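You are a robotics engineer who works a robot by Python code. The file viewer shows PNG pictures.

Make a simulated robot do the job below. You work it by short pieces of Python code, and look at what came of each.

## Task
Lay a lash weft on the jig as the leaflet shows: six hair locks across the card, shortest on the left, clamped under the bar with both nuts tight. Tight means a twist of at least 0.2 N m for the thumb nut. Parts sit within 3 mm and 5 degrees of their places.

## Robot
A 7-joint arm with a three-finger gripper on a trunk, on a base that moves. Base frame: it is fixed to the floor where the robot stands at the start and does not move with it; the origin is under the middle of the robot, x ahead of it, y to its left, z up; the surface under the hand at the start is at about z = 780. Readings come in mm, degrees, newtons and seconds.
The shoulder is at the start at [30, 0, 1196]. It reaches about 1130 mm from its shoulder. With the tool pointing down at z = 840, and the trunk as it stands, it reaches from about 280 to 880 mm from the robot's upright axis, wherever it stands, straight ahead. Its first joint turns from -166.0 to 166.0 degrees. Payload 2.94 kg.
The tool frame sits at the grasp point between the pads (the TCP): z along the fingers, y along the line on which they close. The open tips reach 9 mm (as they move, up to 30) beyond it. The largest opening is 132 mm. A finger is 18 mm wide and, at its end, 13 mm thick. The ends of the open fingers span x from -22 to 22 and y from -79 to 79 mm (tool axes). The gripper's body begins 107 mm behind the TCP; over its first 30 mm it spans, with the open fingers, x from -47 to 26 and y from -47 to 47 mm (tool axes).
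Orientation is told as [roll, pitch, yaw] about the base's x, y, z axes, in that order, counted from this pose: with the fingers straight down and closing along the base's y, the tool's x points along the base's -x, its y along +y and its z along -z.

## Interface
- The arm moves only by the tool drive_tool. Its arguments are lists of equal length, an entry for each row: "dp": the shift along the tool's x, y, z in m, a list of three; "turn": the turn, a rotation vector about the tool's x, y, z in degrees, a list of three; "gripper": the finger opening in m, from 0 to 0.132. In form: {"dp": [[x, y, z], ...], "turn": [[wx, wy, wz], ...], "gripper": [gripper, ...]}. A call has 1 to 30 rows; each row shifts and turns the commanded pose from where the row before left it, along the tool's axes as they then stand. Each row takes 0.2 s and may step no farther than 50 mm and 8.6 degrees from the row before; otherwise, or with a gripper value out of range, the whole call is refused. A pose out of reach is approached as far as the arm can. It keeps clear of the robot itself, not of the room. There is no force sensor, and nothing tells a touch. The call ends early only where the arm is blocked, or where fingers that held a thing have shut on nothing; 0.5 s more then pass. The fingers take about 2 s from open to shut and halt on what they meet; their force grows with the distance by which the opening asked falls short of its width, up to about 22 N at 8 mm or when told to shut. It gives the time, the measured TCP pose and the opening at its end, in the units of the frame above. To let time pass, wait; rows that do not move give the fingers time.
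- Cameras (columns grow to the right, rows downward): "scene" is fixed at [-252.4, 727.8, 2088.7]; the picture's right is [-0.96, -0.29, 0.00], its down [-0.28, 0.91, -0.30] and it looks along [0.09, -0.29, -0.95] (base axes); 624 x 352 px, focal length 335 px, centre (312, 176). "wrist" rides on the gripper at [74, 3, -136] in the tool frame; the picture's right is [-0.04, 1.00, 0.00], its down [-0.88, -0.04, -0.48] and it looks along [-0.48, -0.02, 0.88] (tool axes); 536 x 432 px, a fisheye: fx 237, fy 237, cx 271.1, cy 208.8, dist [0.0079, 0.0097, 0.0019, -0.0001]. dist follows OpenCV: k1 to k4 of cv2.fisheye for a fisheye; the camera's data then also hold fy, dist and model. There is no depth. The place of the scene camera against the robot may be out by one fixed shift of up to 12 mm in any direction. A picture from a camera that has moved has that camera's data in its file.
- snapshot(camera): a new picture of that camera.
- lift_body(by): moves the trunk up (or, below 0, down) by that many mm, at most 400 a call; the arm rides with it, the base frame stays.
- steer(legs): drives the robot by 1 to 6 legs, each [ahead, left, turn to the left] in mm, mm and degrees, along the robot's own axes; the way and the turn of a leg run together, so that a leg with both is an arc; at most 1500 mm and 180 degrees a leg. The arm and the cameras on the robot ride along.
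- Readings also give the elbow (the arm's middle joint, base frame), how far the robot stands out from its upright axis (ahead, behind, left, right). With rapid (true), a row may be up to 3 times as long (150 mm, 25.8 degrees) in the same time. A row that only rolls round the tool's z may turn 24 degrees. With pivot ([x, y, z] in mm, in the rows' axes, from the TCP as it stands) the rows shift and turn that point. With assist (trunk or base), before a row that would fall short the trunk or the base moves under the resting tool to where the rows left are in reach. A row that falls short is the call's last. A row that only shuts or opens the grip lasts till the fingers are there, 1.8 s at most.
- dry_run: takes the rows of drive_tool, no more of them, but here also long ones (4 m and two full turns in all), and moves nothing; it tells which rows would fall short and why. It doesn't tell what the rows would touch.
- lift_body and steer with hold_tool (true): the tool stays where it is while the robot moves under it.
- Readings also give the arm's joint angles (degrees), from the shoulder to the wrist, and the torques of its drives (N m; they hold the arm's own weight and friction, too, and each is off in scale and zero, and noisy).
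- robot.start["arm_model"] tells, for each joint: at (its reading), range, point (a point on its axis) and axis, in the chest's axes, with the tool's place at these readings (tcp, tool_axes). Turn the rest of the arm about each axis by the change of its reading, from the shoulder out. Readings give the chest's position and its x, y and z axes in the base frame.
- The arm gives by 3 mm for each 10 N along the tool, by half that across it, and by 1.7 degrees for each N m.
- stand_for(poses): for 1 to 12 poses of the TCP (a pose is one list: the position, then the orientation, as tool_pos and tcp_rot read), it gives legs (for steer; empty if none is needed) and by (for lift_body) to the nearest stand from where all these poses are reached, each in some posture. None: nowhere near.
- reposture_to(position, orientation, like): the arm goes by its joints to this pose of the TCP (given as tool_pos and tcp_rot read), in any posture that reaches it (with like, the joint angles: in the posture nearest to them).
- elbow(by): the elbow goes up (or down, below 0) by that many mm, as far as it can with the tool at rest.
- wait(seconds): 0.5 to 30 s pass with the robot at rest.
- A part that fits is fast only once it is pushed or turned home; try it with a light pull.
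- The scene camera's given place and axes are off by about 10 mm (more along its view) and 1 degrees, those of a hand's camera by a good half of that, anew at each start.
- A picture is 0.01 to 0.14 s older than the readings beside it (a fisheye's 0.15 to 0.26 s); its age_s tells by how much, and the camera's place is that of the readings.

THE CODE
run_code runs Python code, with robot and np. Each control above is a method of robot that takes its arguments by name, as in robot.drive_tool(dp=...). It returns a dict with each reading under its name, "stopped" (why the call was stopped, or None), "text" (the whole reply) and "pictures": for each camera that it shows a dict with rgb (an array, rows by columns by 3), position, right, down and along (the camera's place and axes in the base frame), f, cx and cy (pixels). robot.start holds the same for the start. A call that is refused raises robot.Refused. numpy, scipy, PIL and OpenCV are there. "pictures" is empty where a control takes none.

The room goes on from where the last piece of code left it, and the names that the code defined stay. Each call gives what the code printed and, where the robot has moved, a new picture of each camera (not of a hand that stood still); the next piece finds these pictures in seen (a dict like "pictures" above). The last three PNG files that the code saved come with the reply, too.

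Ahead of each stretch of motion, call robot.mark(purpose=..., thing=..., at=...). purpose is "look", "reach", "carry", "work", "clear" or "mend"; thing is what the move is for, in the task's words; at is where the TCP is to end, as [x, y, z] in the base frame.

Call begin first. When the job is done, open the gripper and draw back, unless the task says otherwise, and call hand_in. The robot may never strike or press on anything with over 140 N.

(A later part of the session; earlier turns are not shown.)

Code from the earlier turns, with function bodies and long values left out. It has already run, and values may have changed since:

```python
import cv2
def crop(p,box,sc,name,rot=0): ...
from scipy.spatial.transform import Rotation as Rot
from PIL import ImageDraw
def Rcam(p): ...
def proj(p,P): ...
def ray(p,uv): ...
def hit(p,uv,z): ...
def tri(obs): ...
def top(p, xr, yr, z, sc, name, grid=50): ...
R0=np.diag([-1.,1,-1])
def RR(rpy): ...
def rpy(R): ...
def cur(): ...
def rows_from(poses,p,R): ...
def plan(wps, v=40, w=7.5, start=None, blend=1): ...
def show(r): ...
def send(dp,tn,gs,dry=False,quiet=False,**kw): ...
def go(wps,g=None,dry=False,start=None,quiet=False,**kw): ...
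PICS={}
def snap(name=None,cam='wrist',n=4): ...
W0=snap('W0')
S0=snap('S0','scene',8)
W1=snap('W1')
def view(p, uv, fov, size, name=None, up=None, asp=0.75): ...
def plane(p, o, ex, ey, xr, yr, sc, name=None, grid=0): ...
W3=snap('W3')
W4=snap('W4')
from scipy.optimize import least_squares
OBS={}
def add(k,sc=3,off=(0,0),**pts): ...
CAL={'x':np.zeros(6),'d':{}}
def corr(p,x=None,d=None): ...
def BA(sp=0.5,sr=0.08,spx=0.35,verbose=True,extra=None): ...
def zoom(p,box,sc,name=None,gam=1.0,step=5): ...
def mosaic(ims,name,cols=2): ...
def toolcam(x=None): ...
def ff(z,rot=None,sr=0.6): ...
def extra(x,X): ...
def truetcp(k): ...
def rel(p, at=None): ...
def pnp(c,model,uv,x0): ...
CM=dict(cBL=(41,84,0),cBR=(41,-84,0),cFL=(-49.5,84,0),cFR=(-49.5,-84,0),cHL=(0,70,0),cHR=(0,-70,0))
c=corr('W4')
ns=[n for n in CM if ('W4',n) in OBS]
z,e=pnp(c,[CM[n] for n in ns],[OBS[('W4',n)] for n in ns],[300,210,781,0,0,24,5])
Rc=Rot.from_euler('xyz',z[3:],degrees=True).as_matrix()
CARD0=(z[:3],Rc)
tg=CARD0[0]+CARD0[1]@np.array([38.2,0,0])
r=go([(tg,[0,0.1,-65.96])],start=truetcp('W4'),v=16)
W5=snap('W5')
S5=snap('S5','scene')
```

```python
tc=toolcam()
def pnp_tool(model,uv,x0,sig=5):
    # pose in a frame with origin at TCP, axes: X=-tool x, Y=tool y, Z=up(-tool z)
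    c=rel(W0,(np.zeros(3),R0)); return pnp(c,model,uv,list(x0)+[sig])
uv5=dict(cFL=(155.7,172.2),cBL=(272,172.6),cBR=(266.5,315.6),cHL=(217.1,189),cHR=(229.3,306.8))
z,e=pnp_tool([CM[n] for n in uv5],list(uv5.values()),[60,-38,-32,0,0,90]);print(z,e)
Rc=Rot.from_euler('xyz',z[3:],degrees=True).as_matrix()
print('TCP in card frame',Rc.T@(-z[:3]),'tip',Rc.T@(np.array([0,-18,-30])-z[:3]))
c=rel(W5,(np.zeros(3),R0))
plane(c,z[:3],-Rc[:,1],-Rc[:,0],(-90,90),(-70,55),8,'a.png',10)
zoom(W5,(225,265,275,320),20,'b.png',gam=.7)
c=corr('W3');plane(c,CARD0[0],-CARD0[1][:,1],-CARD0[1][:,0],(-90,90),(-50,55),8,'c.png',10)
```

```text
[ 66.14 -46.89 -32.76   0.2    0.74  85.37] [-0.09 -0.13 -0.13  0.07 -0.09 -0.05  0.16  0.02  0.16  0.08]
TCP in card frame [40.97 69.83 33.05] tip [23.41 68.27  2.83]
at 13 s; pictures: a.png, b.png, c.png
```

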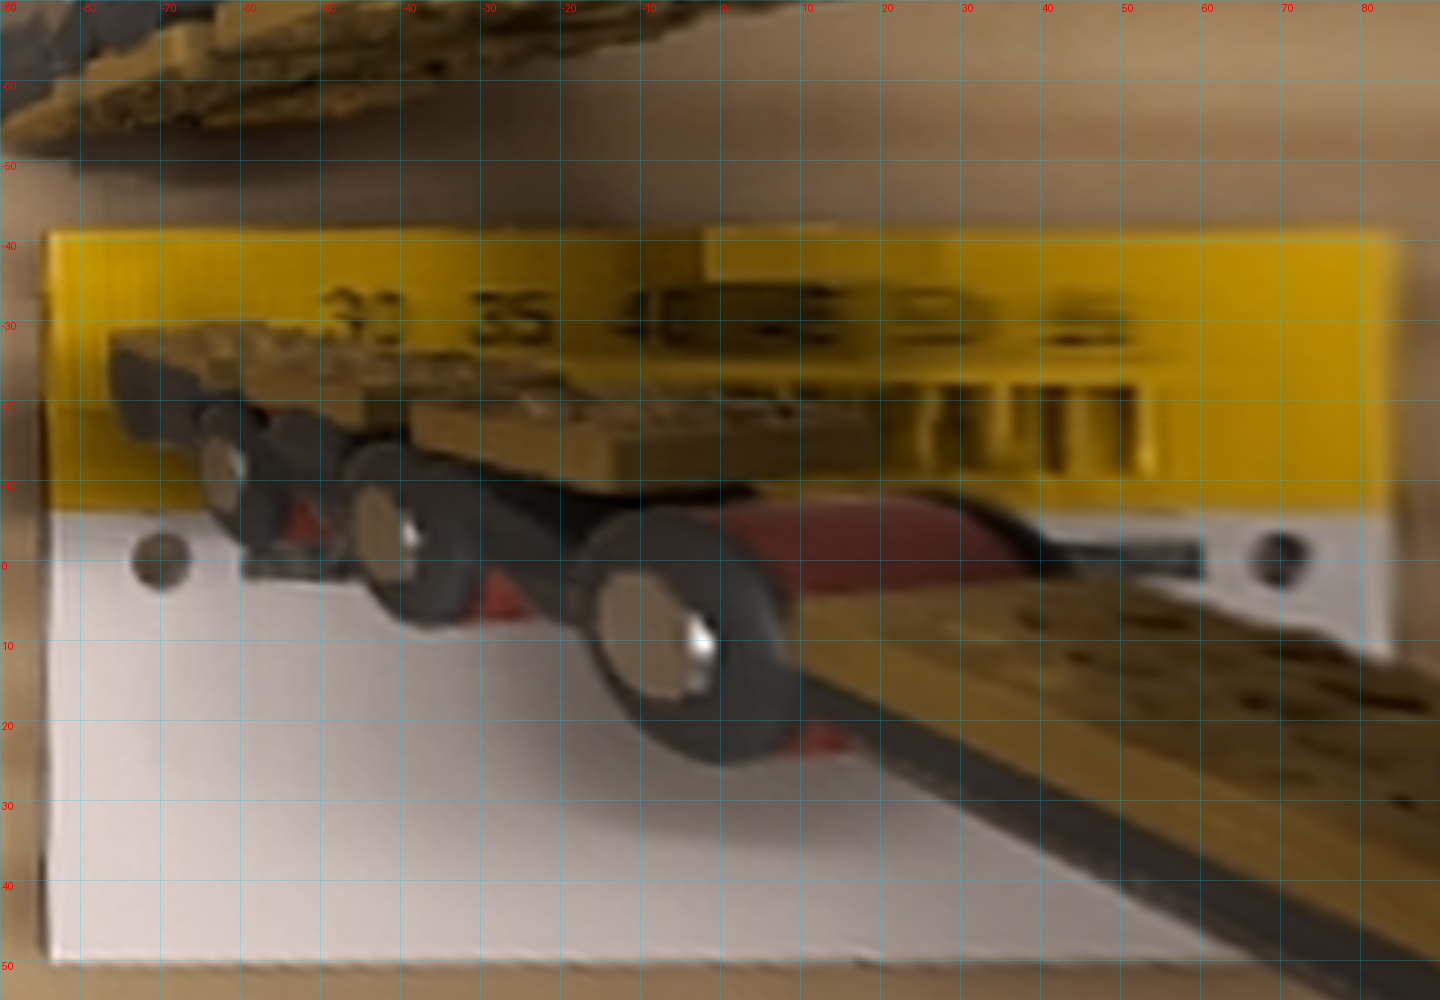

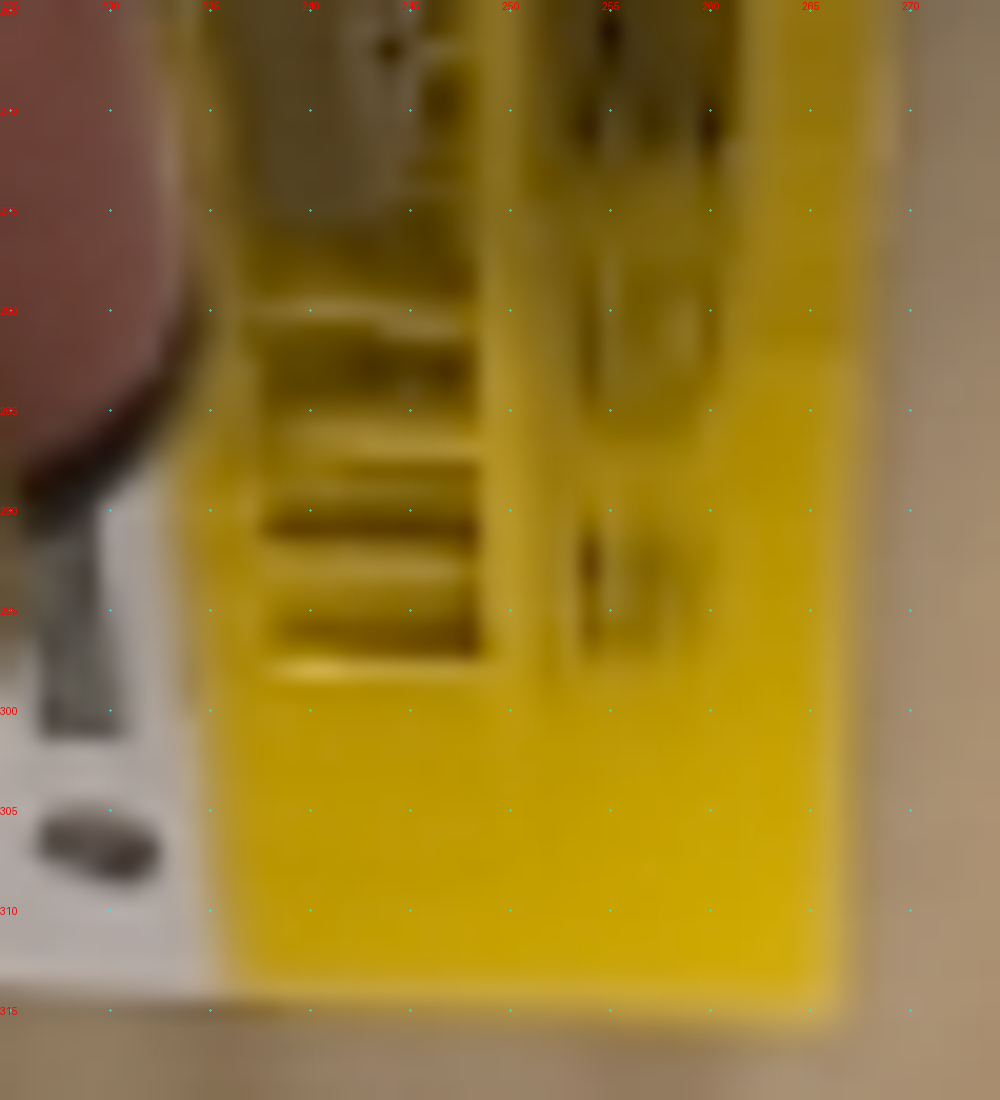

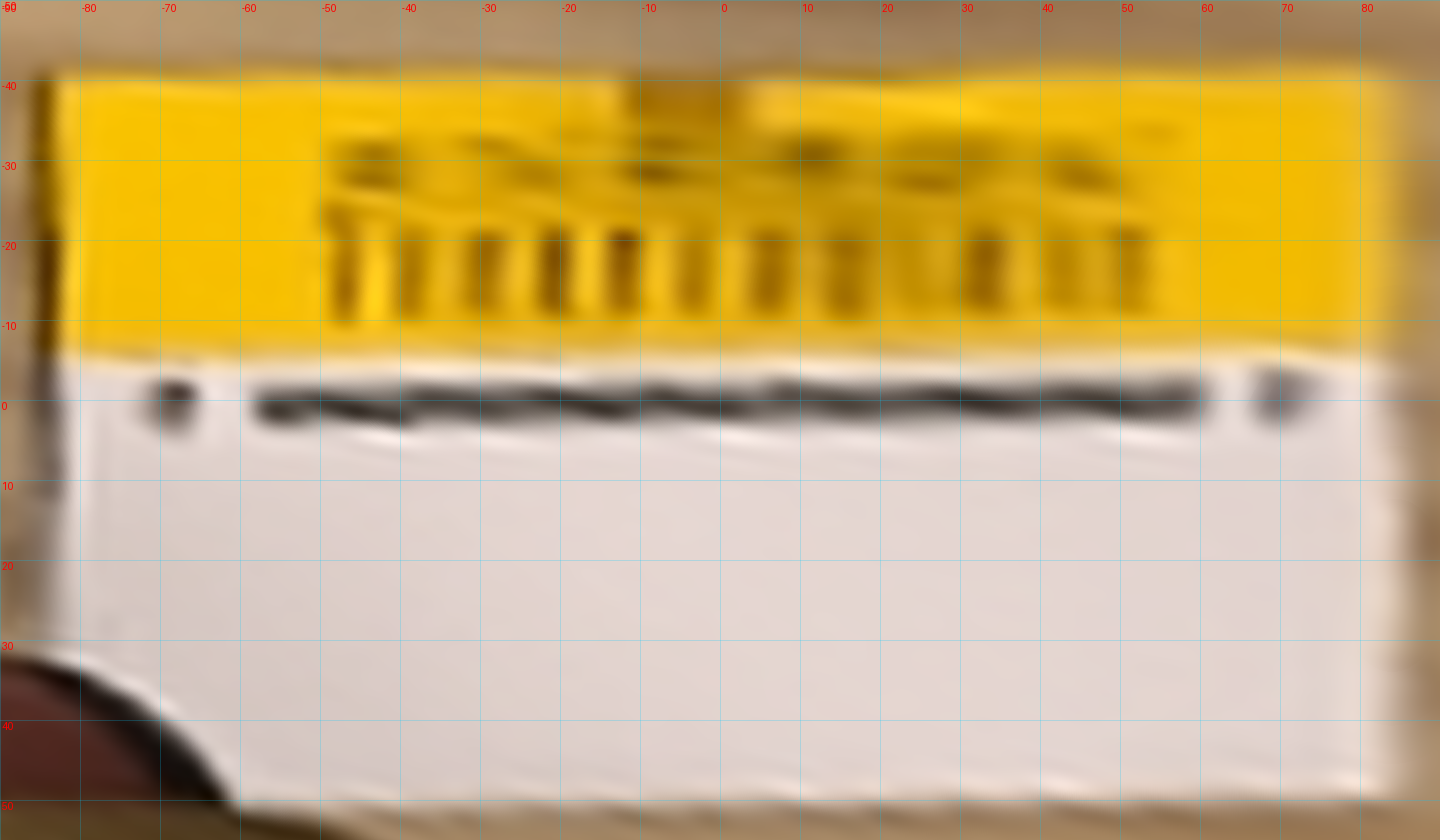

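```python
Z0=(np.zeros(3),R0)
def Rz(a): return Rot.from_euler('z',a,degrees=True).as_matrix()
def tobase(p):
    t,R=cur(); return (t+R@R0@np.array(p,float)).round(1).tolist()
Rt=Rc@Rz(-90)@R0
pt=lambda *a: z[:3]+Rc@np.array(a,float)
robot.mark(purpose='mend',thing='card',at=tobase(pt(38.2,0,35.3)))
r=go([(pt(40.5,66,40),R0,10),(pt(38.2,8,39),Rt),(pt(38.2,0,35.3),Rt,8)],start=Z0,v=25)
W6=snap('W6')
zoom(W6,(145,65,345,285),6,'a.png',gam=.7,step=10)
```

```text
t 14.6 pos [358.4, 157.4, 817.1] rot [-0.6, 0.1, -70.4] open 24.5 stopped None
   q [-25.5, 8.4, 53.5, 107.9, 1.4, 10.6, 94.4] tau [1.02, -15.18, -14.69, -3.34, -0.4, -0.08, 0.12]
at 15 s; pictures: scene, wrist, a.png
```

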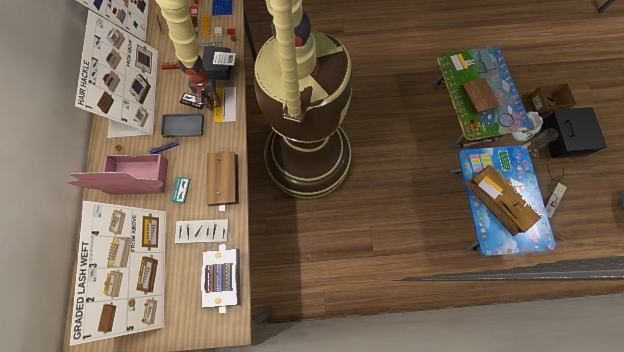

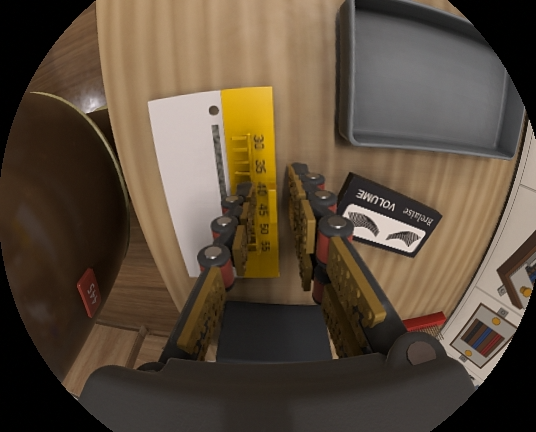

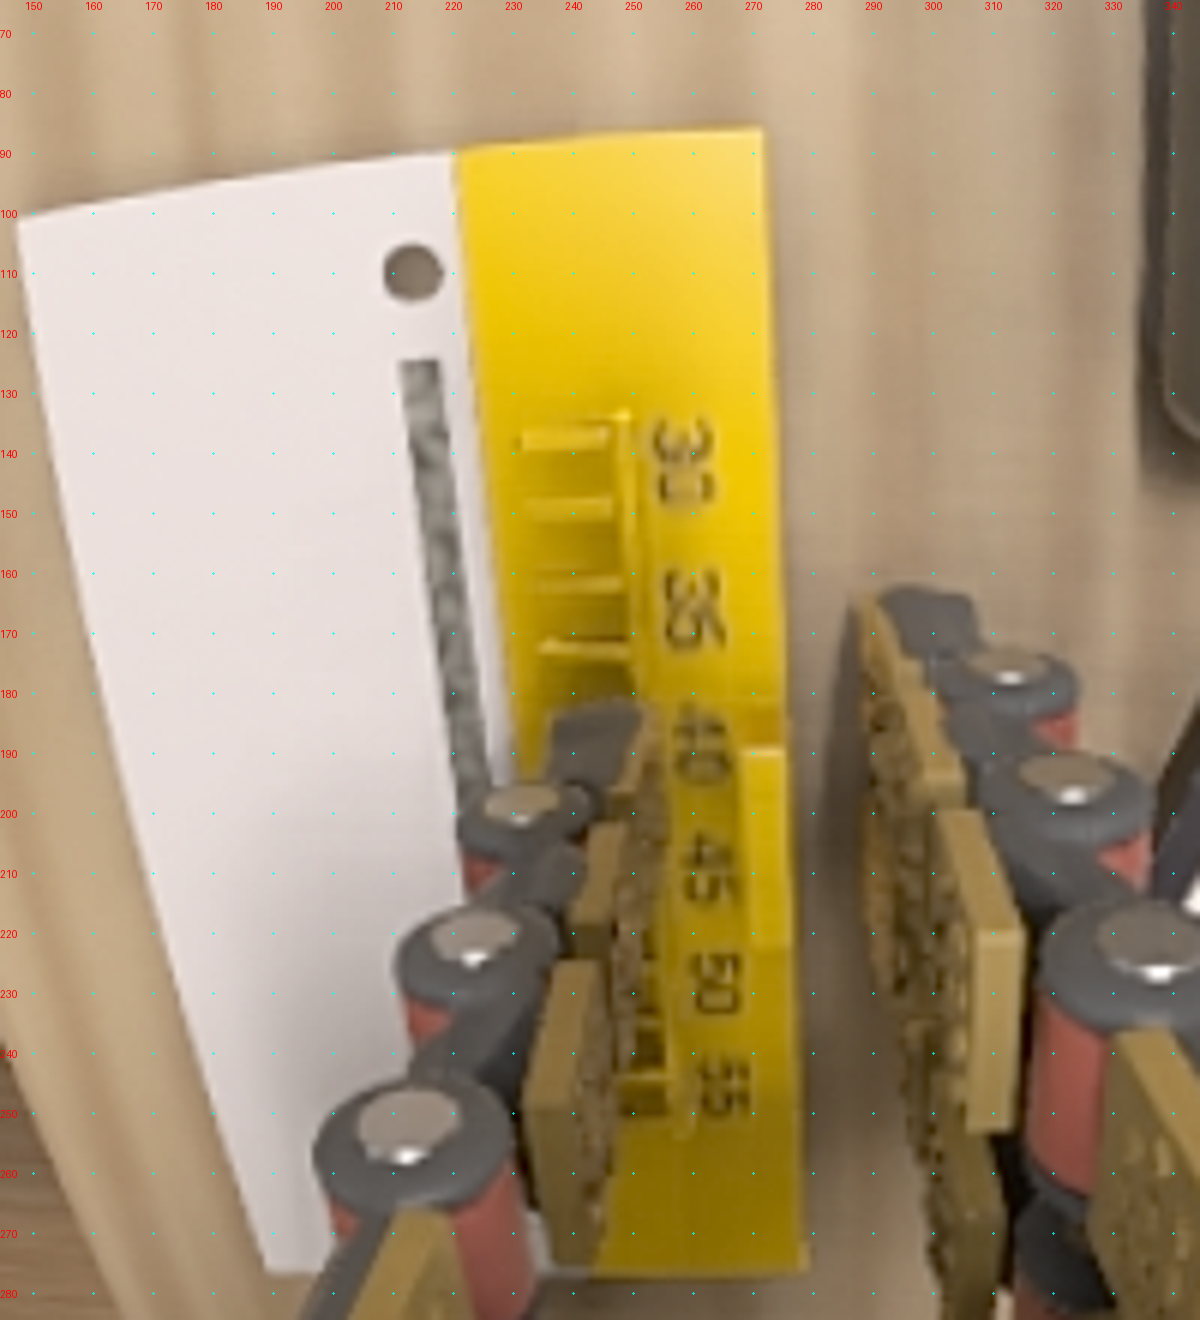

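```python
def cardpose(uv,x0=[0,-38,-35,0,0,90]):
    z,e=pnp_tool([CM[n] for n in uv],list(uv.values()),x0); Rc=Rot.from_euler('xyz',z[3:],degrees=True).as_matrix()
    print('card in tool',z,'res',np.abs(e).max().round(2),'TCP in card',Rc.T@(-z[:3])); return z,Rc
z,Rc=cardpose(dict(cFL=(147.3,101),cBL=(271.6,85.6),cBR=(278.9,276.2),cHL=(213.2,109.8),cFR=(189,276.7)))
def grip(g,n=1):
    return send([[0,0,0]]*n,[[0,0,0]]*n,[g/1000]*n)
q=Rc.T@(-z[:3])
if abs(q[0]-38.2)<1.5 and abs(q[1])<2.5 and 33.5<q[2]<36.6:
    robot.mark(purpose='reach',thing='card',at=tobase([0,0,0]))
    r=grip(0)
    W7=snap('W7'); zoom(W7,(145,65,345,285),6,'a.png',gam=.7,step=10)
```

```text
card in tool [  7.54 -37.99 -35.53   0.03   0.64  89.75] res 0.3 TCP in card [37.55  7.72 35.95]
at 15 s; pictures: none, as the robot has not moved
```

```python
W6b=snap('W6b')
d=np.abs(W6b['rgb'].astype(float)-W6['rgb'])[70:290,140:285].mean(2); print(d.mean(),d.max())
if d.max()<30:
    Rt=Rc@Rz(-90)@R0
    robot.mark(purpose='reach',thing='card',at=tobase(pt(38.2,0,35)))
    r=go([(pt(38.2,0,35),Rt)],start=Z0,v=10)
    r=grip(0)
    W7=snap('W7'); zoom(W7,(145,65,345,285),6,'a.png',gam=.7,step=10)
```

```text
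5.666802507836991 11.0
t 15.5 pos [360.7, 151.9, 814.8] rot [-1.5, 0.2, -70.3] open 24.9 stopped None
   q [-24.3, 9.0, 53.3, 107.4, 1.6, 11.6, 93.0] tau [1.06, -15.58, -14.64, -3.19, -0.37, -0.28, 0.07]
t 16.6 pos [362.5, 151.1, 815.7] rot [-1.5, 0.1, -70.2] open 6.2 stopped None
   q [-24.2, 9.0, 53.2, 107.4, 1.3, 11.6, 93.1] tau [0.1, -15.78, -14.06, -1.97, -0.17, 0.22, 0.12]
at 17 s; pictures: scene, wrist, a.png
```

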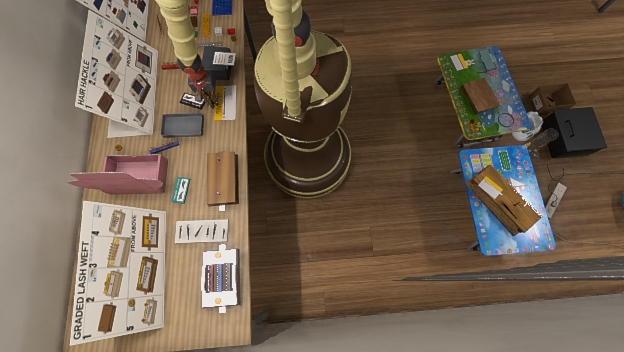

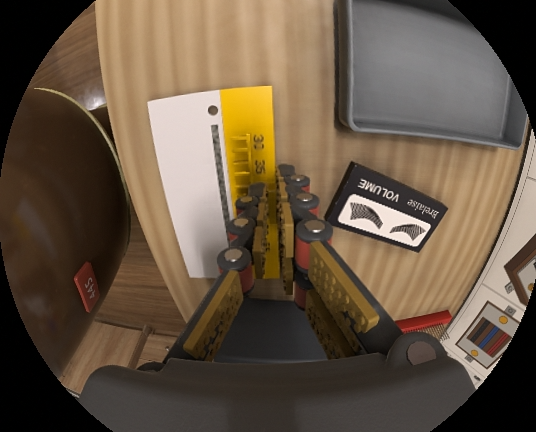

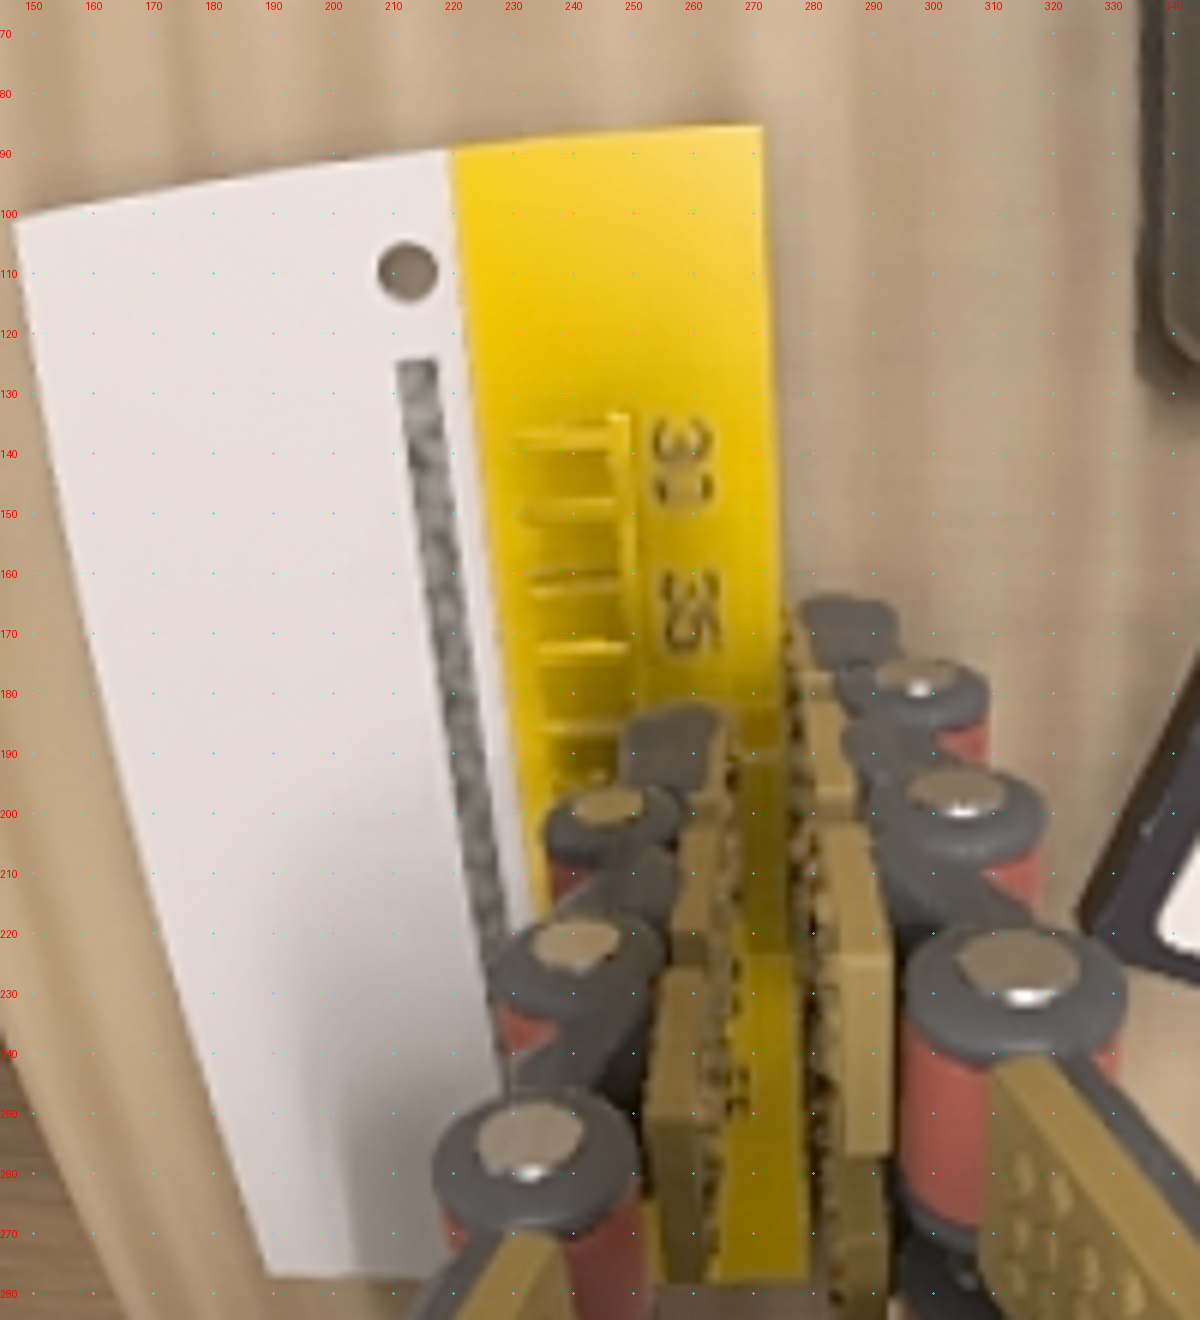

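```python
z,Rc=cardpose(dict(cFL=(146.4,101),cBL=(271.5,85.2),cBR=(278.9,278),cHL=(212.3,109.7),cFR=(189,277)))
TH=21.6; U=Rz(TH)[:,0];V=Rz(TH)[:,1];ZZ=np.array([0,0,1.])
def T(u,v,zz): return U*u+V*v+ZZ*zz
def uvz(P): return np.asarray(P)@Rz(TH)
print(uvz(cur()[0]),uvz([240.4,484.6,900]))
p0=uvz(cur()[0])
robot.mark(purpose='carry',thing='card',at=[240.4,484.6,865])
r=go([(T(p0[0],p0[1]+3,840),[0,0,-70],15),(T(401,165,908),[0,0,-68.4])],v=35,blend=2)
W8=snap('W8'); zoom(W8,(125,0,325,285),5,'a.png',gam=.7,step=10)
```

```text
card in tool [  7.35 -37.99 -33.49   0.25  -0.69  89.8 ] res 0.3 TCP in card [38.37  7.63 32.99]
[392.67   7.04 815.7 ] [401.91 362.07 900.  ]
t 18.9 pos [312.4, 301.1, 905.9] rot [0.0, 0.0, -68.8] open 6.2 stopped None
   q [-46.8, 2.5, 45.4, 108.5, 0.1, 23.3, 115.4] tau [0.62, -16.52, -17.84, -6.36, -0.19, -0.04, 0.09]
at 19 s; pictures: scene, wrist, a.png
```

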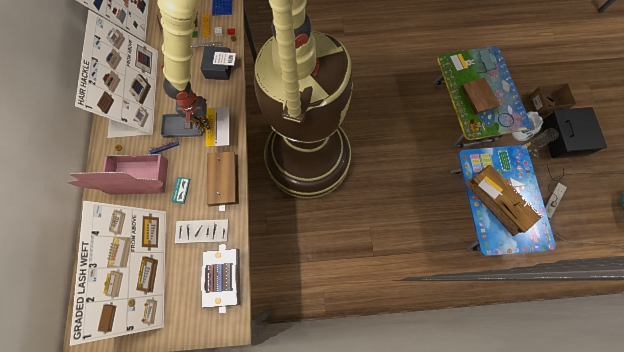

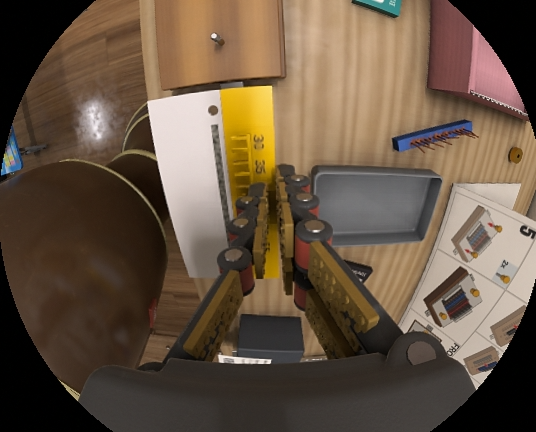

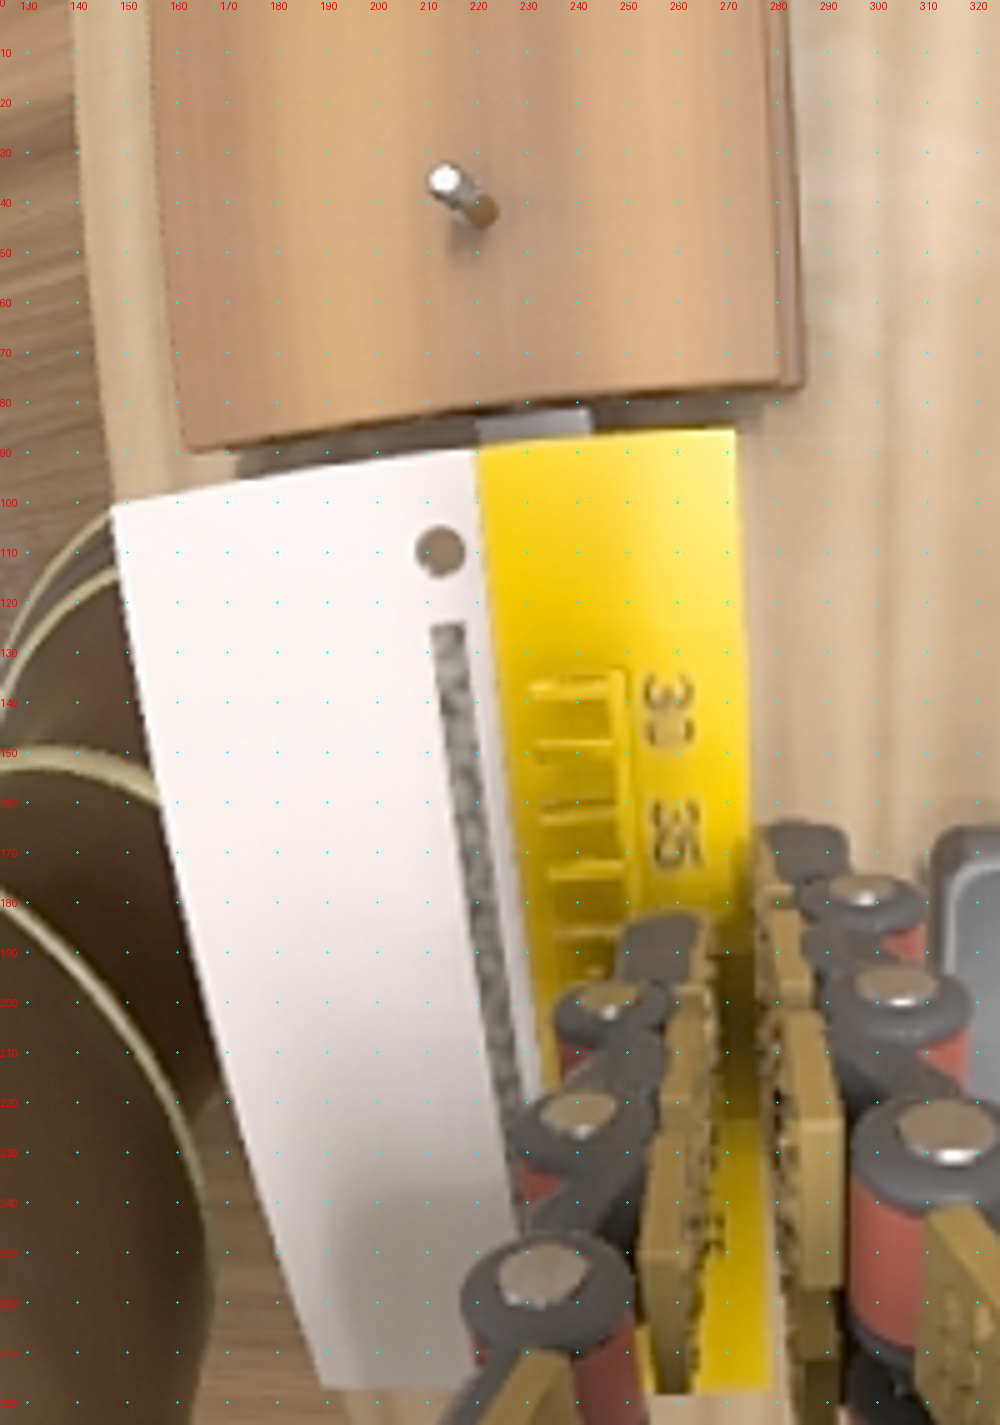

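```python
from scipy.ndimage import map_coordinates,gaussian_filter1d
def find_edges(c,segs,rng=2.5,step=3,minc=6,mask=None):
    # segs: list of (A,B) in the frame of c; gives list of (seg index, uv)
    img=c['rgb'].astype(float); out=[]
    ss=np.arange(-rng-1,rng+1.01,0.1)
    for i,(A,B) in enumerate(segs):
        A=np.array(A,float);B=np.array(B,float);L=np.linalg.norm(B-A);n=max(2,int(L/step))
        for t in (np.arange(n)+.5)/n:
            P=A+(B-A)*t;u=proj(c,P);d=proj(c,P+(B-A)/L*0.5)-u;d/=np.linalg.norm(d);nn=np.array([-d[1],d[0]])
            if not(4<u[0]<531 and 4<u[1]<427) or np.hypot(u[0]-271,u[1]-209)>266: continue
            if mask is not None and mask[int(round(u[1])),int(round(u[0]))]: continue
            pr=0
            for k in(-1,0,1):
                q=u+ss[:,None]*nn+k*d; pr=pr+np.stack([map_coordinates(img[...,ch],[q[:,1],q[:,0]],order=1) for ch in range(3)],1)/3
            g=np.linalg.norm(gaussian_filter1d(pr,6,axis=0,order=1,mode='nearest'),axis=1)*10
            j=np.argmax(g[10:-10])+10
            if g[j]>minc and 10<j<len(ss)-11: out.append((i,u+ss[j]*nn))
    return out
def edge_res(c,segs,E):
    ii=np.array([e[0] for e in E]);uv=np.array([e[1] for e in E]);S=np.array(segs,float)
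    n=np.cross(S[:,0]-c['position'],S[:,1]-c['position']);n/=np.linalg.norm(n,axis=1,keepdims=True)
    return (ray(c,uv)*n[ii]).sum(1)*237
def fmask(o):
    m=np.zeros((432,536),np.uint8); c=toolcam(); m[358:]=1
    zt=30-(70-np.sqrt(70**2-(o/2-16)**2))
    for sg,xs in((-1,(-12,12)),(1,(-25,25))):
        for pts in ([(x,sg*(o/2+y),zz) for x in xs for y in(-1,20) for zz in(zt-70,zt-15)]+[(x*.9,sg*(o/2+y),zt+1) for x in xs for y in(-1,15)],
                    [(x,sg*(o/2+y),zt-65) for x in xs for y in(0,20)]+[(x,sg*(16+y),-107) for x in xs for y in(-5,22)]):
            cv2.fillConvexPoly(m,cv2.convexHull(proj(c,np.array(pts,float)).round().astype(np.int32)),1)
    return cv2.dilate(m,np.ones((5,5),np.uint8))
def rect(u0,u1,v0,v1,h=0): return [((u0,v0,h),(u0,v1,h)),((u1,v0,h),(u1,v1,h)),((u0,v0,h),(u1,v0,h)),((u0,v1,h),(u1,v1,h))]
def Mz(z): return Rot.from_euler('xyz',z[3:6],degrees=True).as_matrix()
def tf(z,P): return z[:3]+np.array(P,float)@Mz(z).T
def polymask(c,P,m,grow=5):
    P=np.array(P,float);Q=np.concatenate([np.linspace(P[i],P[(i+1)%len(P)],12) for i in range(len(P))])
    k=np.zeros_like(m);cv2.fillPoly(k,[proj(c,Q).round().astype(np.int32)],1); return m|cv2.dilate(k,np.ones((grow,grow),np.uint8))
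def fit_edges(c,model,z0,sig=(20,20,20,3,3,10),mask=None,rngs=(4,2,1.5),pts=()):
    z=np.array(z0,float);z0=z.copy()
    for rg in rngs:
        E=find_edges(c,tf(z,model),rg,mask=mask)
        f=lambda z:np.concatenate([edge_res(c,tf(z,model),E)/0.4,(z-z0)/sig]+[(proj(c,tf(z,P))-uv)/0.15 for P,uv in pts])
        z=least_squares(f,z,loss='cauchy',f_scale=1.5).x
    e=edge_res(c,tf(z,model),E); ii=np.array([a[0] for a in E])
    print('fit',z,'n',np.bincount(ii),'med',np.array([np.median(e[ii==i]) for i in np.unique(ii)]),'mad',np.median(np.abs(e)).round(2)); return z,E
def overlay(c,box,sc,name,segs=(),E=(),pts=(),gam=1,step=10):
    im=zoom(c,box,sc,None,gam,step);d=ImageDraw.Draw(im,'RGBA');cv=lambda u:(np.array(u)-box[:2]+.5)*sc
    for A,B in segs: d.line([tuple(x) for x in cv(proj(c,np.linspace(A,B,20)))],fill=(0,255,0,150))
    for i,u in E: x,y=cv(u);d.ellipse([x-1.5,y-1.5,x+1.5,y+1.5],fill=(255,0,0,255))
    for P in pts: x,y=cv(proj(c,P));d.line([x-6,y,x+6,y],fill=(255,0,255,255));d.line([x,y-6,x,y+6],fill=(255,0,255,255))
    if name: im.save(name)
    return im
CARD=rect(-49.7,41,-84,84)
for k,z0 in(('W4',[-2,-38,-80,0,0,90]),('W5',[66.1,-46.9,-32.8,0,0,85.4]),('W6',[7.5,-38,-35,0,0,90]),('W7',[7.5,-38,-34,0,0,90]),('W8',[7.5,-38,-34,0,0,90])):
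    c=rel(PICS[k],Z0); z,E=fit_edges(c,CARD,z0,mask=fmask(c['opening'])); print(k,'TCP in card',Mz(z).T@-z[:3],'cam-based tcp z',truetcp(k)[0][2],c['tcp'][0][2])
ZC=z.copy()
overlay(c,(125,60,325,295),6,'a.png',tf(z,CARD),E,[tf(z,(0,70,0))])
mosaic([zoom(W8,(200,22,235,55),18),zoom(W3,(195,80,230,113),18),zoom(W1,(203,92,238,125),18),zoom(W1,(325,88,360,121),18)],'b.png')
```

```text
fit [ -0.7  -36.73 -79.41  -0.56   1.66  90.03] n [51 55  8 30] med [ 0.    0.   -0.01 -0.  ] mad 0.1
W4 TCP in card [34.42 -1.5  80.43] cam-based tcp z 861.0134413651995 860.7
fit [ 65.72 -46.74 -31.85   0.69   0.75  85.26] n [36 55  7 30] med [ 0.   -0.    0.1  -0.03] mad 0.1
W5 TCP in card [40.73 69.74 31.55] cam-based tcp z 814.3291864724065 813.3
fit [  7.73 -37.99 -35.21   0.16   0.09  89.74] n [48 55  9 30] med [ 0.   -0.01 -0.   -0.01] mad 0.1
W6 TCP in card [37.9   8.   35.25] cam-based tcp z 816.3574330828682 817.1
fit [  7.53 -37.93 -34.22   0.04  -0.77  89.97] n [55 17  3 30] med [ 0.    0.01 -0.02 -0.  ] mad 0.08
W7 TCP in card [38.38  7.57 33.7 ] cam-based tcp z 816.0080186871579 815.7
fit [  7.35 -37.79 -34.15   0.05   0.17  89.89] n [55 18  3 30] med [ 0.01 -0.05  0.    0.01] mad 0.08
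W8 TCP in card [37.67  7.46 34.25] cam-based tcp z 907.1298499640989 905.9
at 19 s; pictures: a.png, b.png
```

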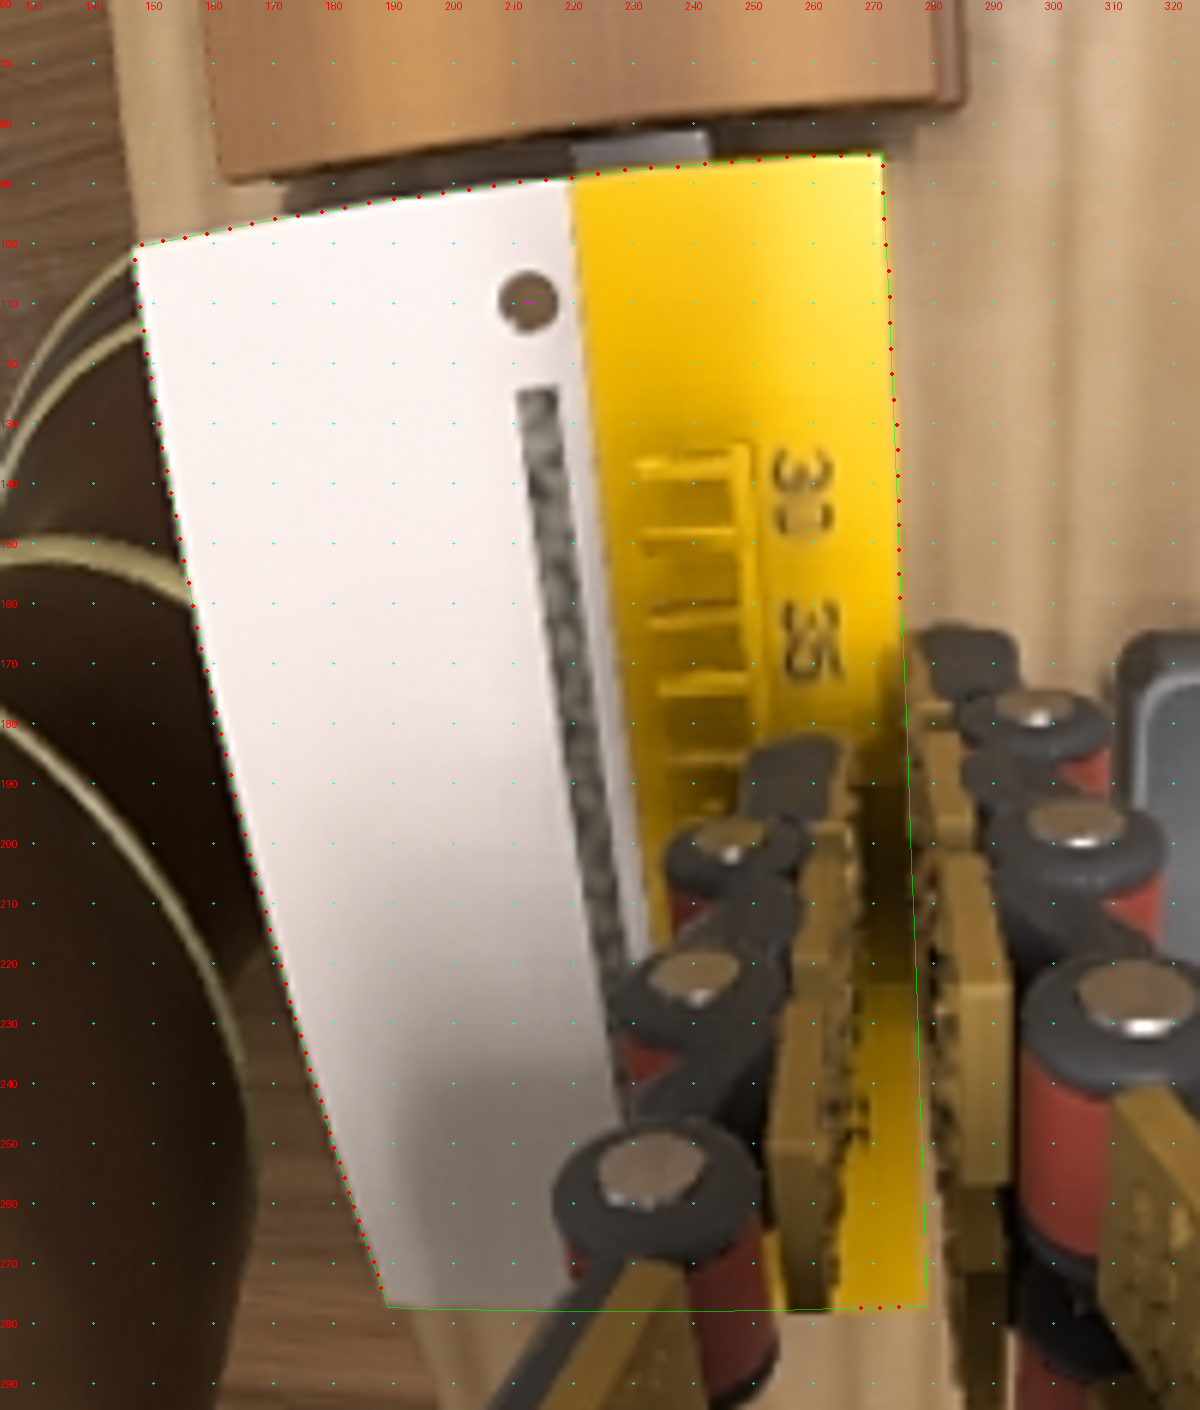

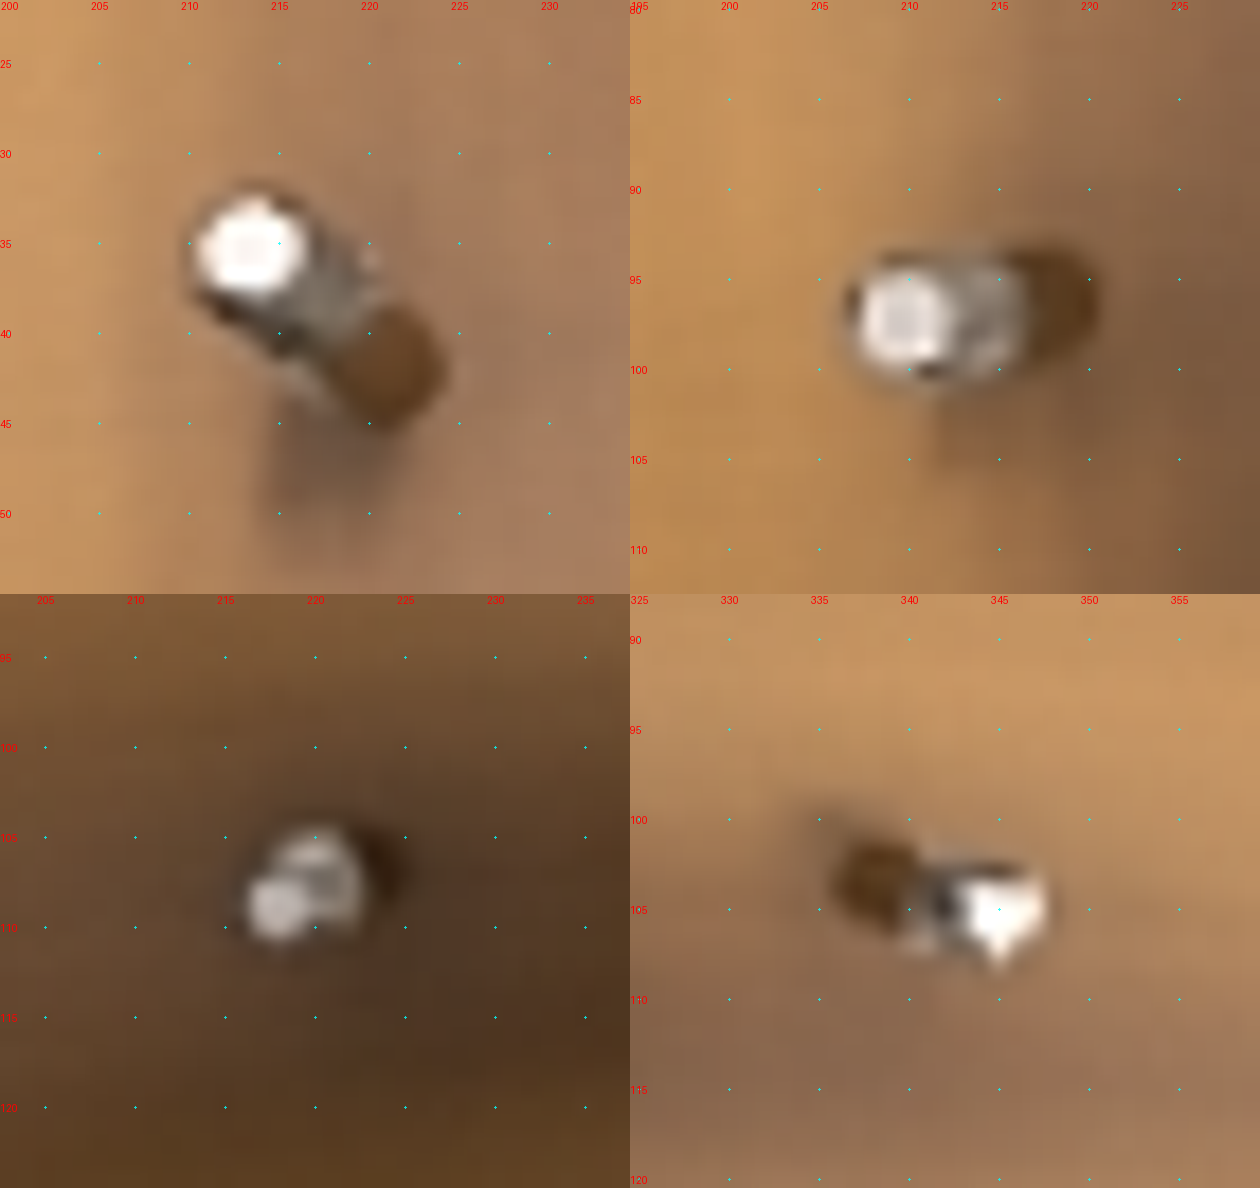

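```python
def jigmodel(d): return rect(d[0],d[1],-d[2],d[2])
SP={'W1':[(-1,1,(217.9,108.9)),(1,1,(345.5,105)),(1,0,(338,103.5)),(-1,0,(222.5,106.8))],'W3':[(1,1,(209.7,97.1)),(1,0,(217.2,96.4))],'W8':[(-1,1,(213.3,35.3)),(-1,0,(221,42))]}
zj=np.array([208,463.5,825,0,0,21.6]);dj=np.array([-62,47,105,27.]);ks=['W1','W3','W8'];dd=np.array([CAL['d'].get(k,np.zeros(6)) for k in ks])
def cardmask(zc,o=6): return polymask(rel(W0,Z0),tf(zc,[(-49.7,84,0),(41,84,0),(41,-84,0),(-49.7,-84,0)]),fmask(o))
MK={'W1':fmask(132),'W3':fmask(40),'W8':cardmask(ZC)}
for rg in (3,2,1.5):
    EE={k:find_edges(corr(PICS[k],None,dd[j]),tf(zj,jigmodel(dj)),rg,mask=MK[k],minc=3) for j,k in enumerate(ks)}
    def f(x):
        zj=np.r_[x[:3],0,0,x[3]];dj=x[4:8];dd=x[8:].reshape(-1,6);res=[(dd/[1,1,1,.25,.25,.25]).ravel()]
        for j,k in enumerate(ks):
            c=corr(PICS[k],None,dd[j]); res.append(edge_res(c,tf(zj,jigmodel(dj)),EE[k])/0.8)
            res+=[(proj(c,tf(zj,(0,70*sg,dj[3]*h)))-uv)/(0.2 if h else 0.4) for sg,h,uv in SP[k]]
        return np.concatenate(res)
    so=least_squares(f,np.r_[zj[:3],zj[5],dj,dd.ravel()],loss='soft_l1');x=so.x;zj=np.r_[x[:3],0,0,x[3]];dj=x[4:8];dd=x[8:].reshape(-1,6)
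    print(so.cost,zj,dj)
print(dd)
for j,k,b in zip(range(3),ks,[(180,40,380,160),(140,40,300,270),(140,0,300,110)]):
    c=corr(PICS[k],None,dd[j]);overlay(c,b,6,'abc'[j]+'.png',tf(zj,jigmodel(dj)),EE[k],[tf(zj,(0,70*sg,dj[3]*h)) for sg,h,uv in SP[k]])
    print([proj(c,tf(zj,(0,70*sg,dj[3]*h)))-uv for sg,h,uv in SP[k]])
```

```text
57.271397025064175 [206.15 462.58 821.27   0.     0.    21.6 ] [-61.29  49.29 105.16  29.5 ]
70.76846053153072 [206.81 462.64 822.66   0.     0.    21.56] [-60.58  49.14 104.86  28.98]
68.69831034780765 [206.8  462.65 822.65   0.     0.    21.55] [-60.59  49.14 104.85  28.96]
[[ 0.46 -0.03 -1.37  0.06  0.03 -0.04]
 [ 0.05  0.88  1.46  0.03 -0.15  0.29]
 [-0.53 -0.82 -0.02 -0.09 -0.04 -0.06]]
[array([ 0.13, -0.07]), array([-0.57,  0.53]), array([0.09, 0.39]), array([0.62, 0.18])]
[array([-0.14, -0.15]), array([ 0.45, -0.38])]
[array([-0.14,  0.02]), array([-0.04,  0.25])]
at 19 s; pictures: a.png, b.png, c.png
```

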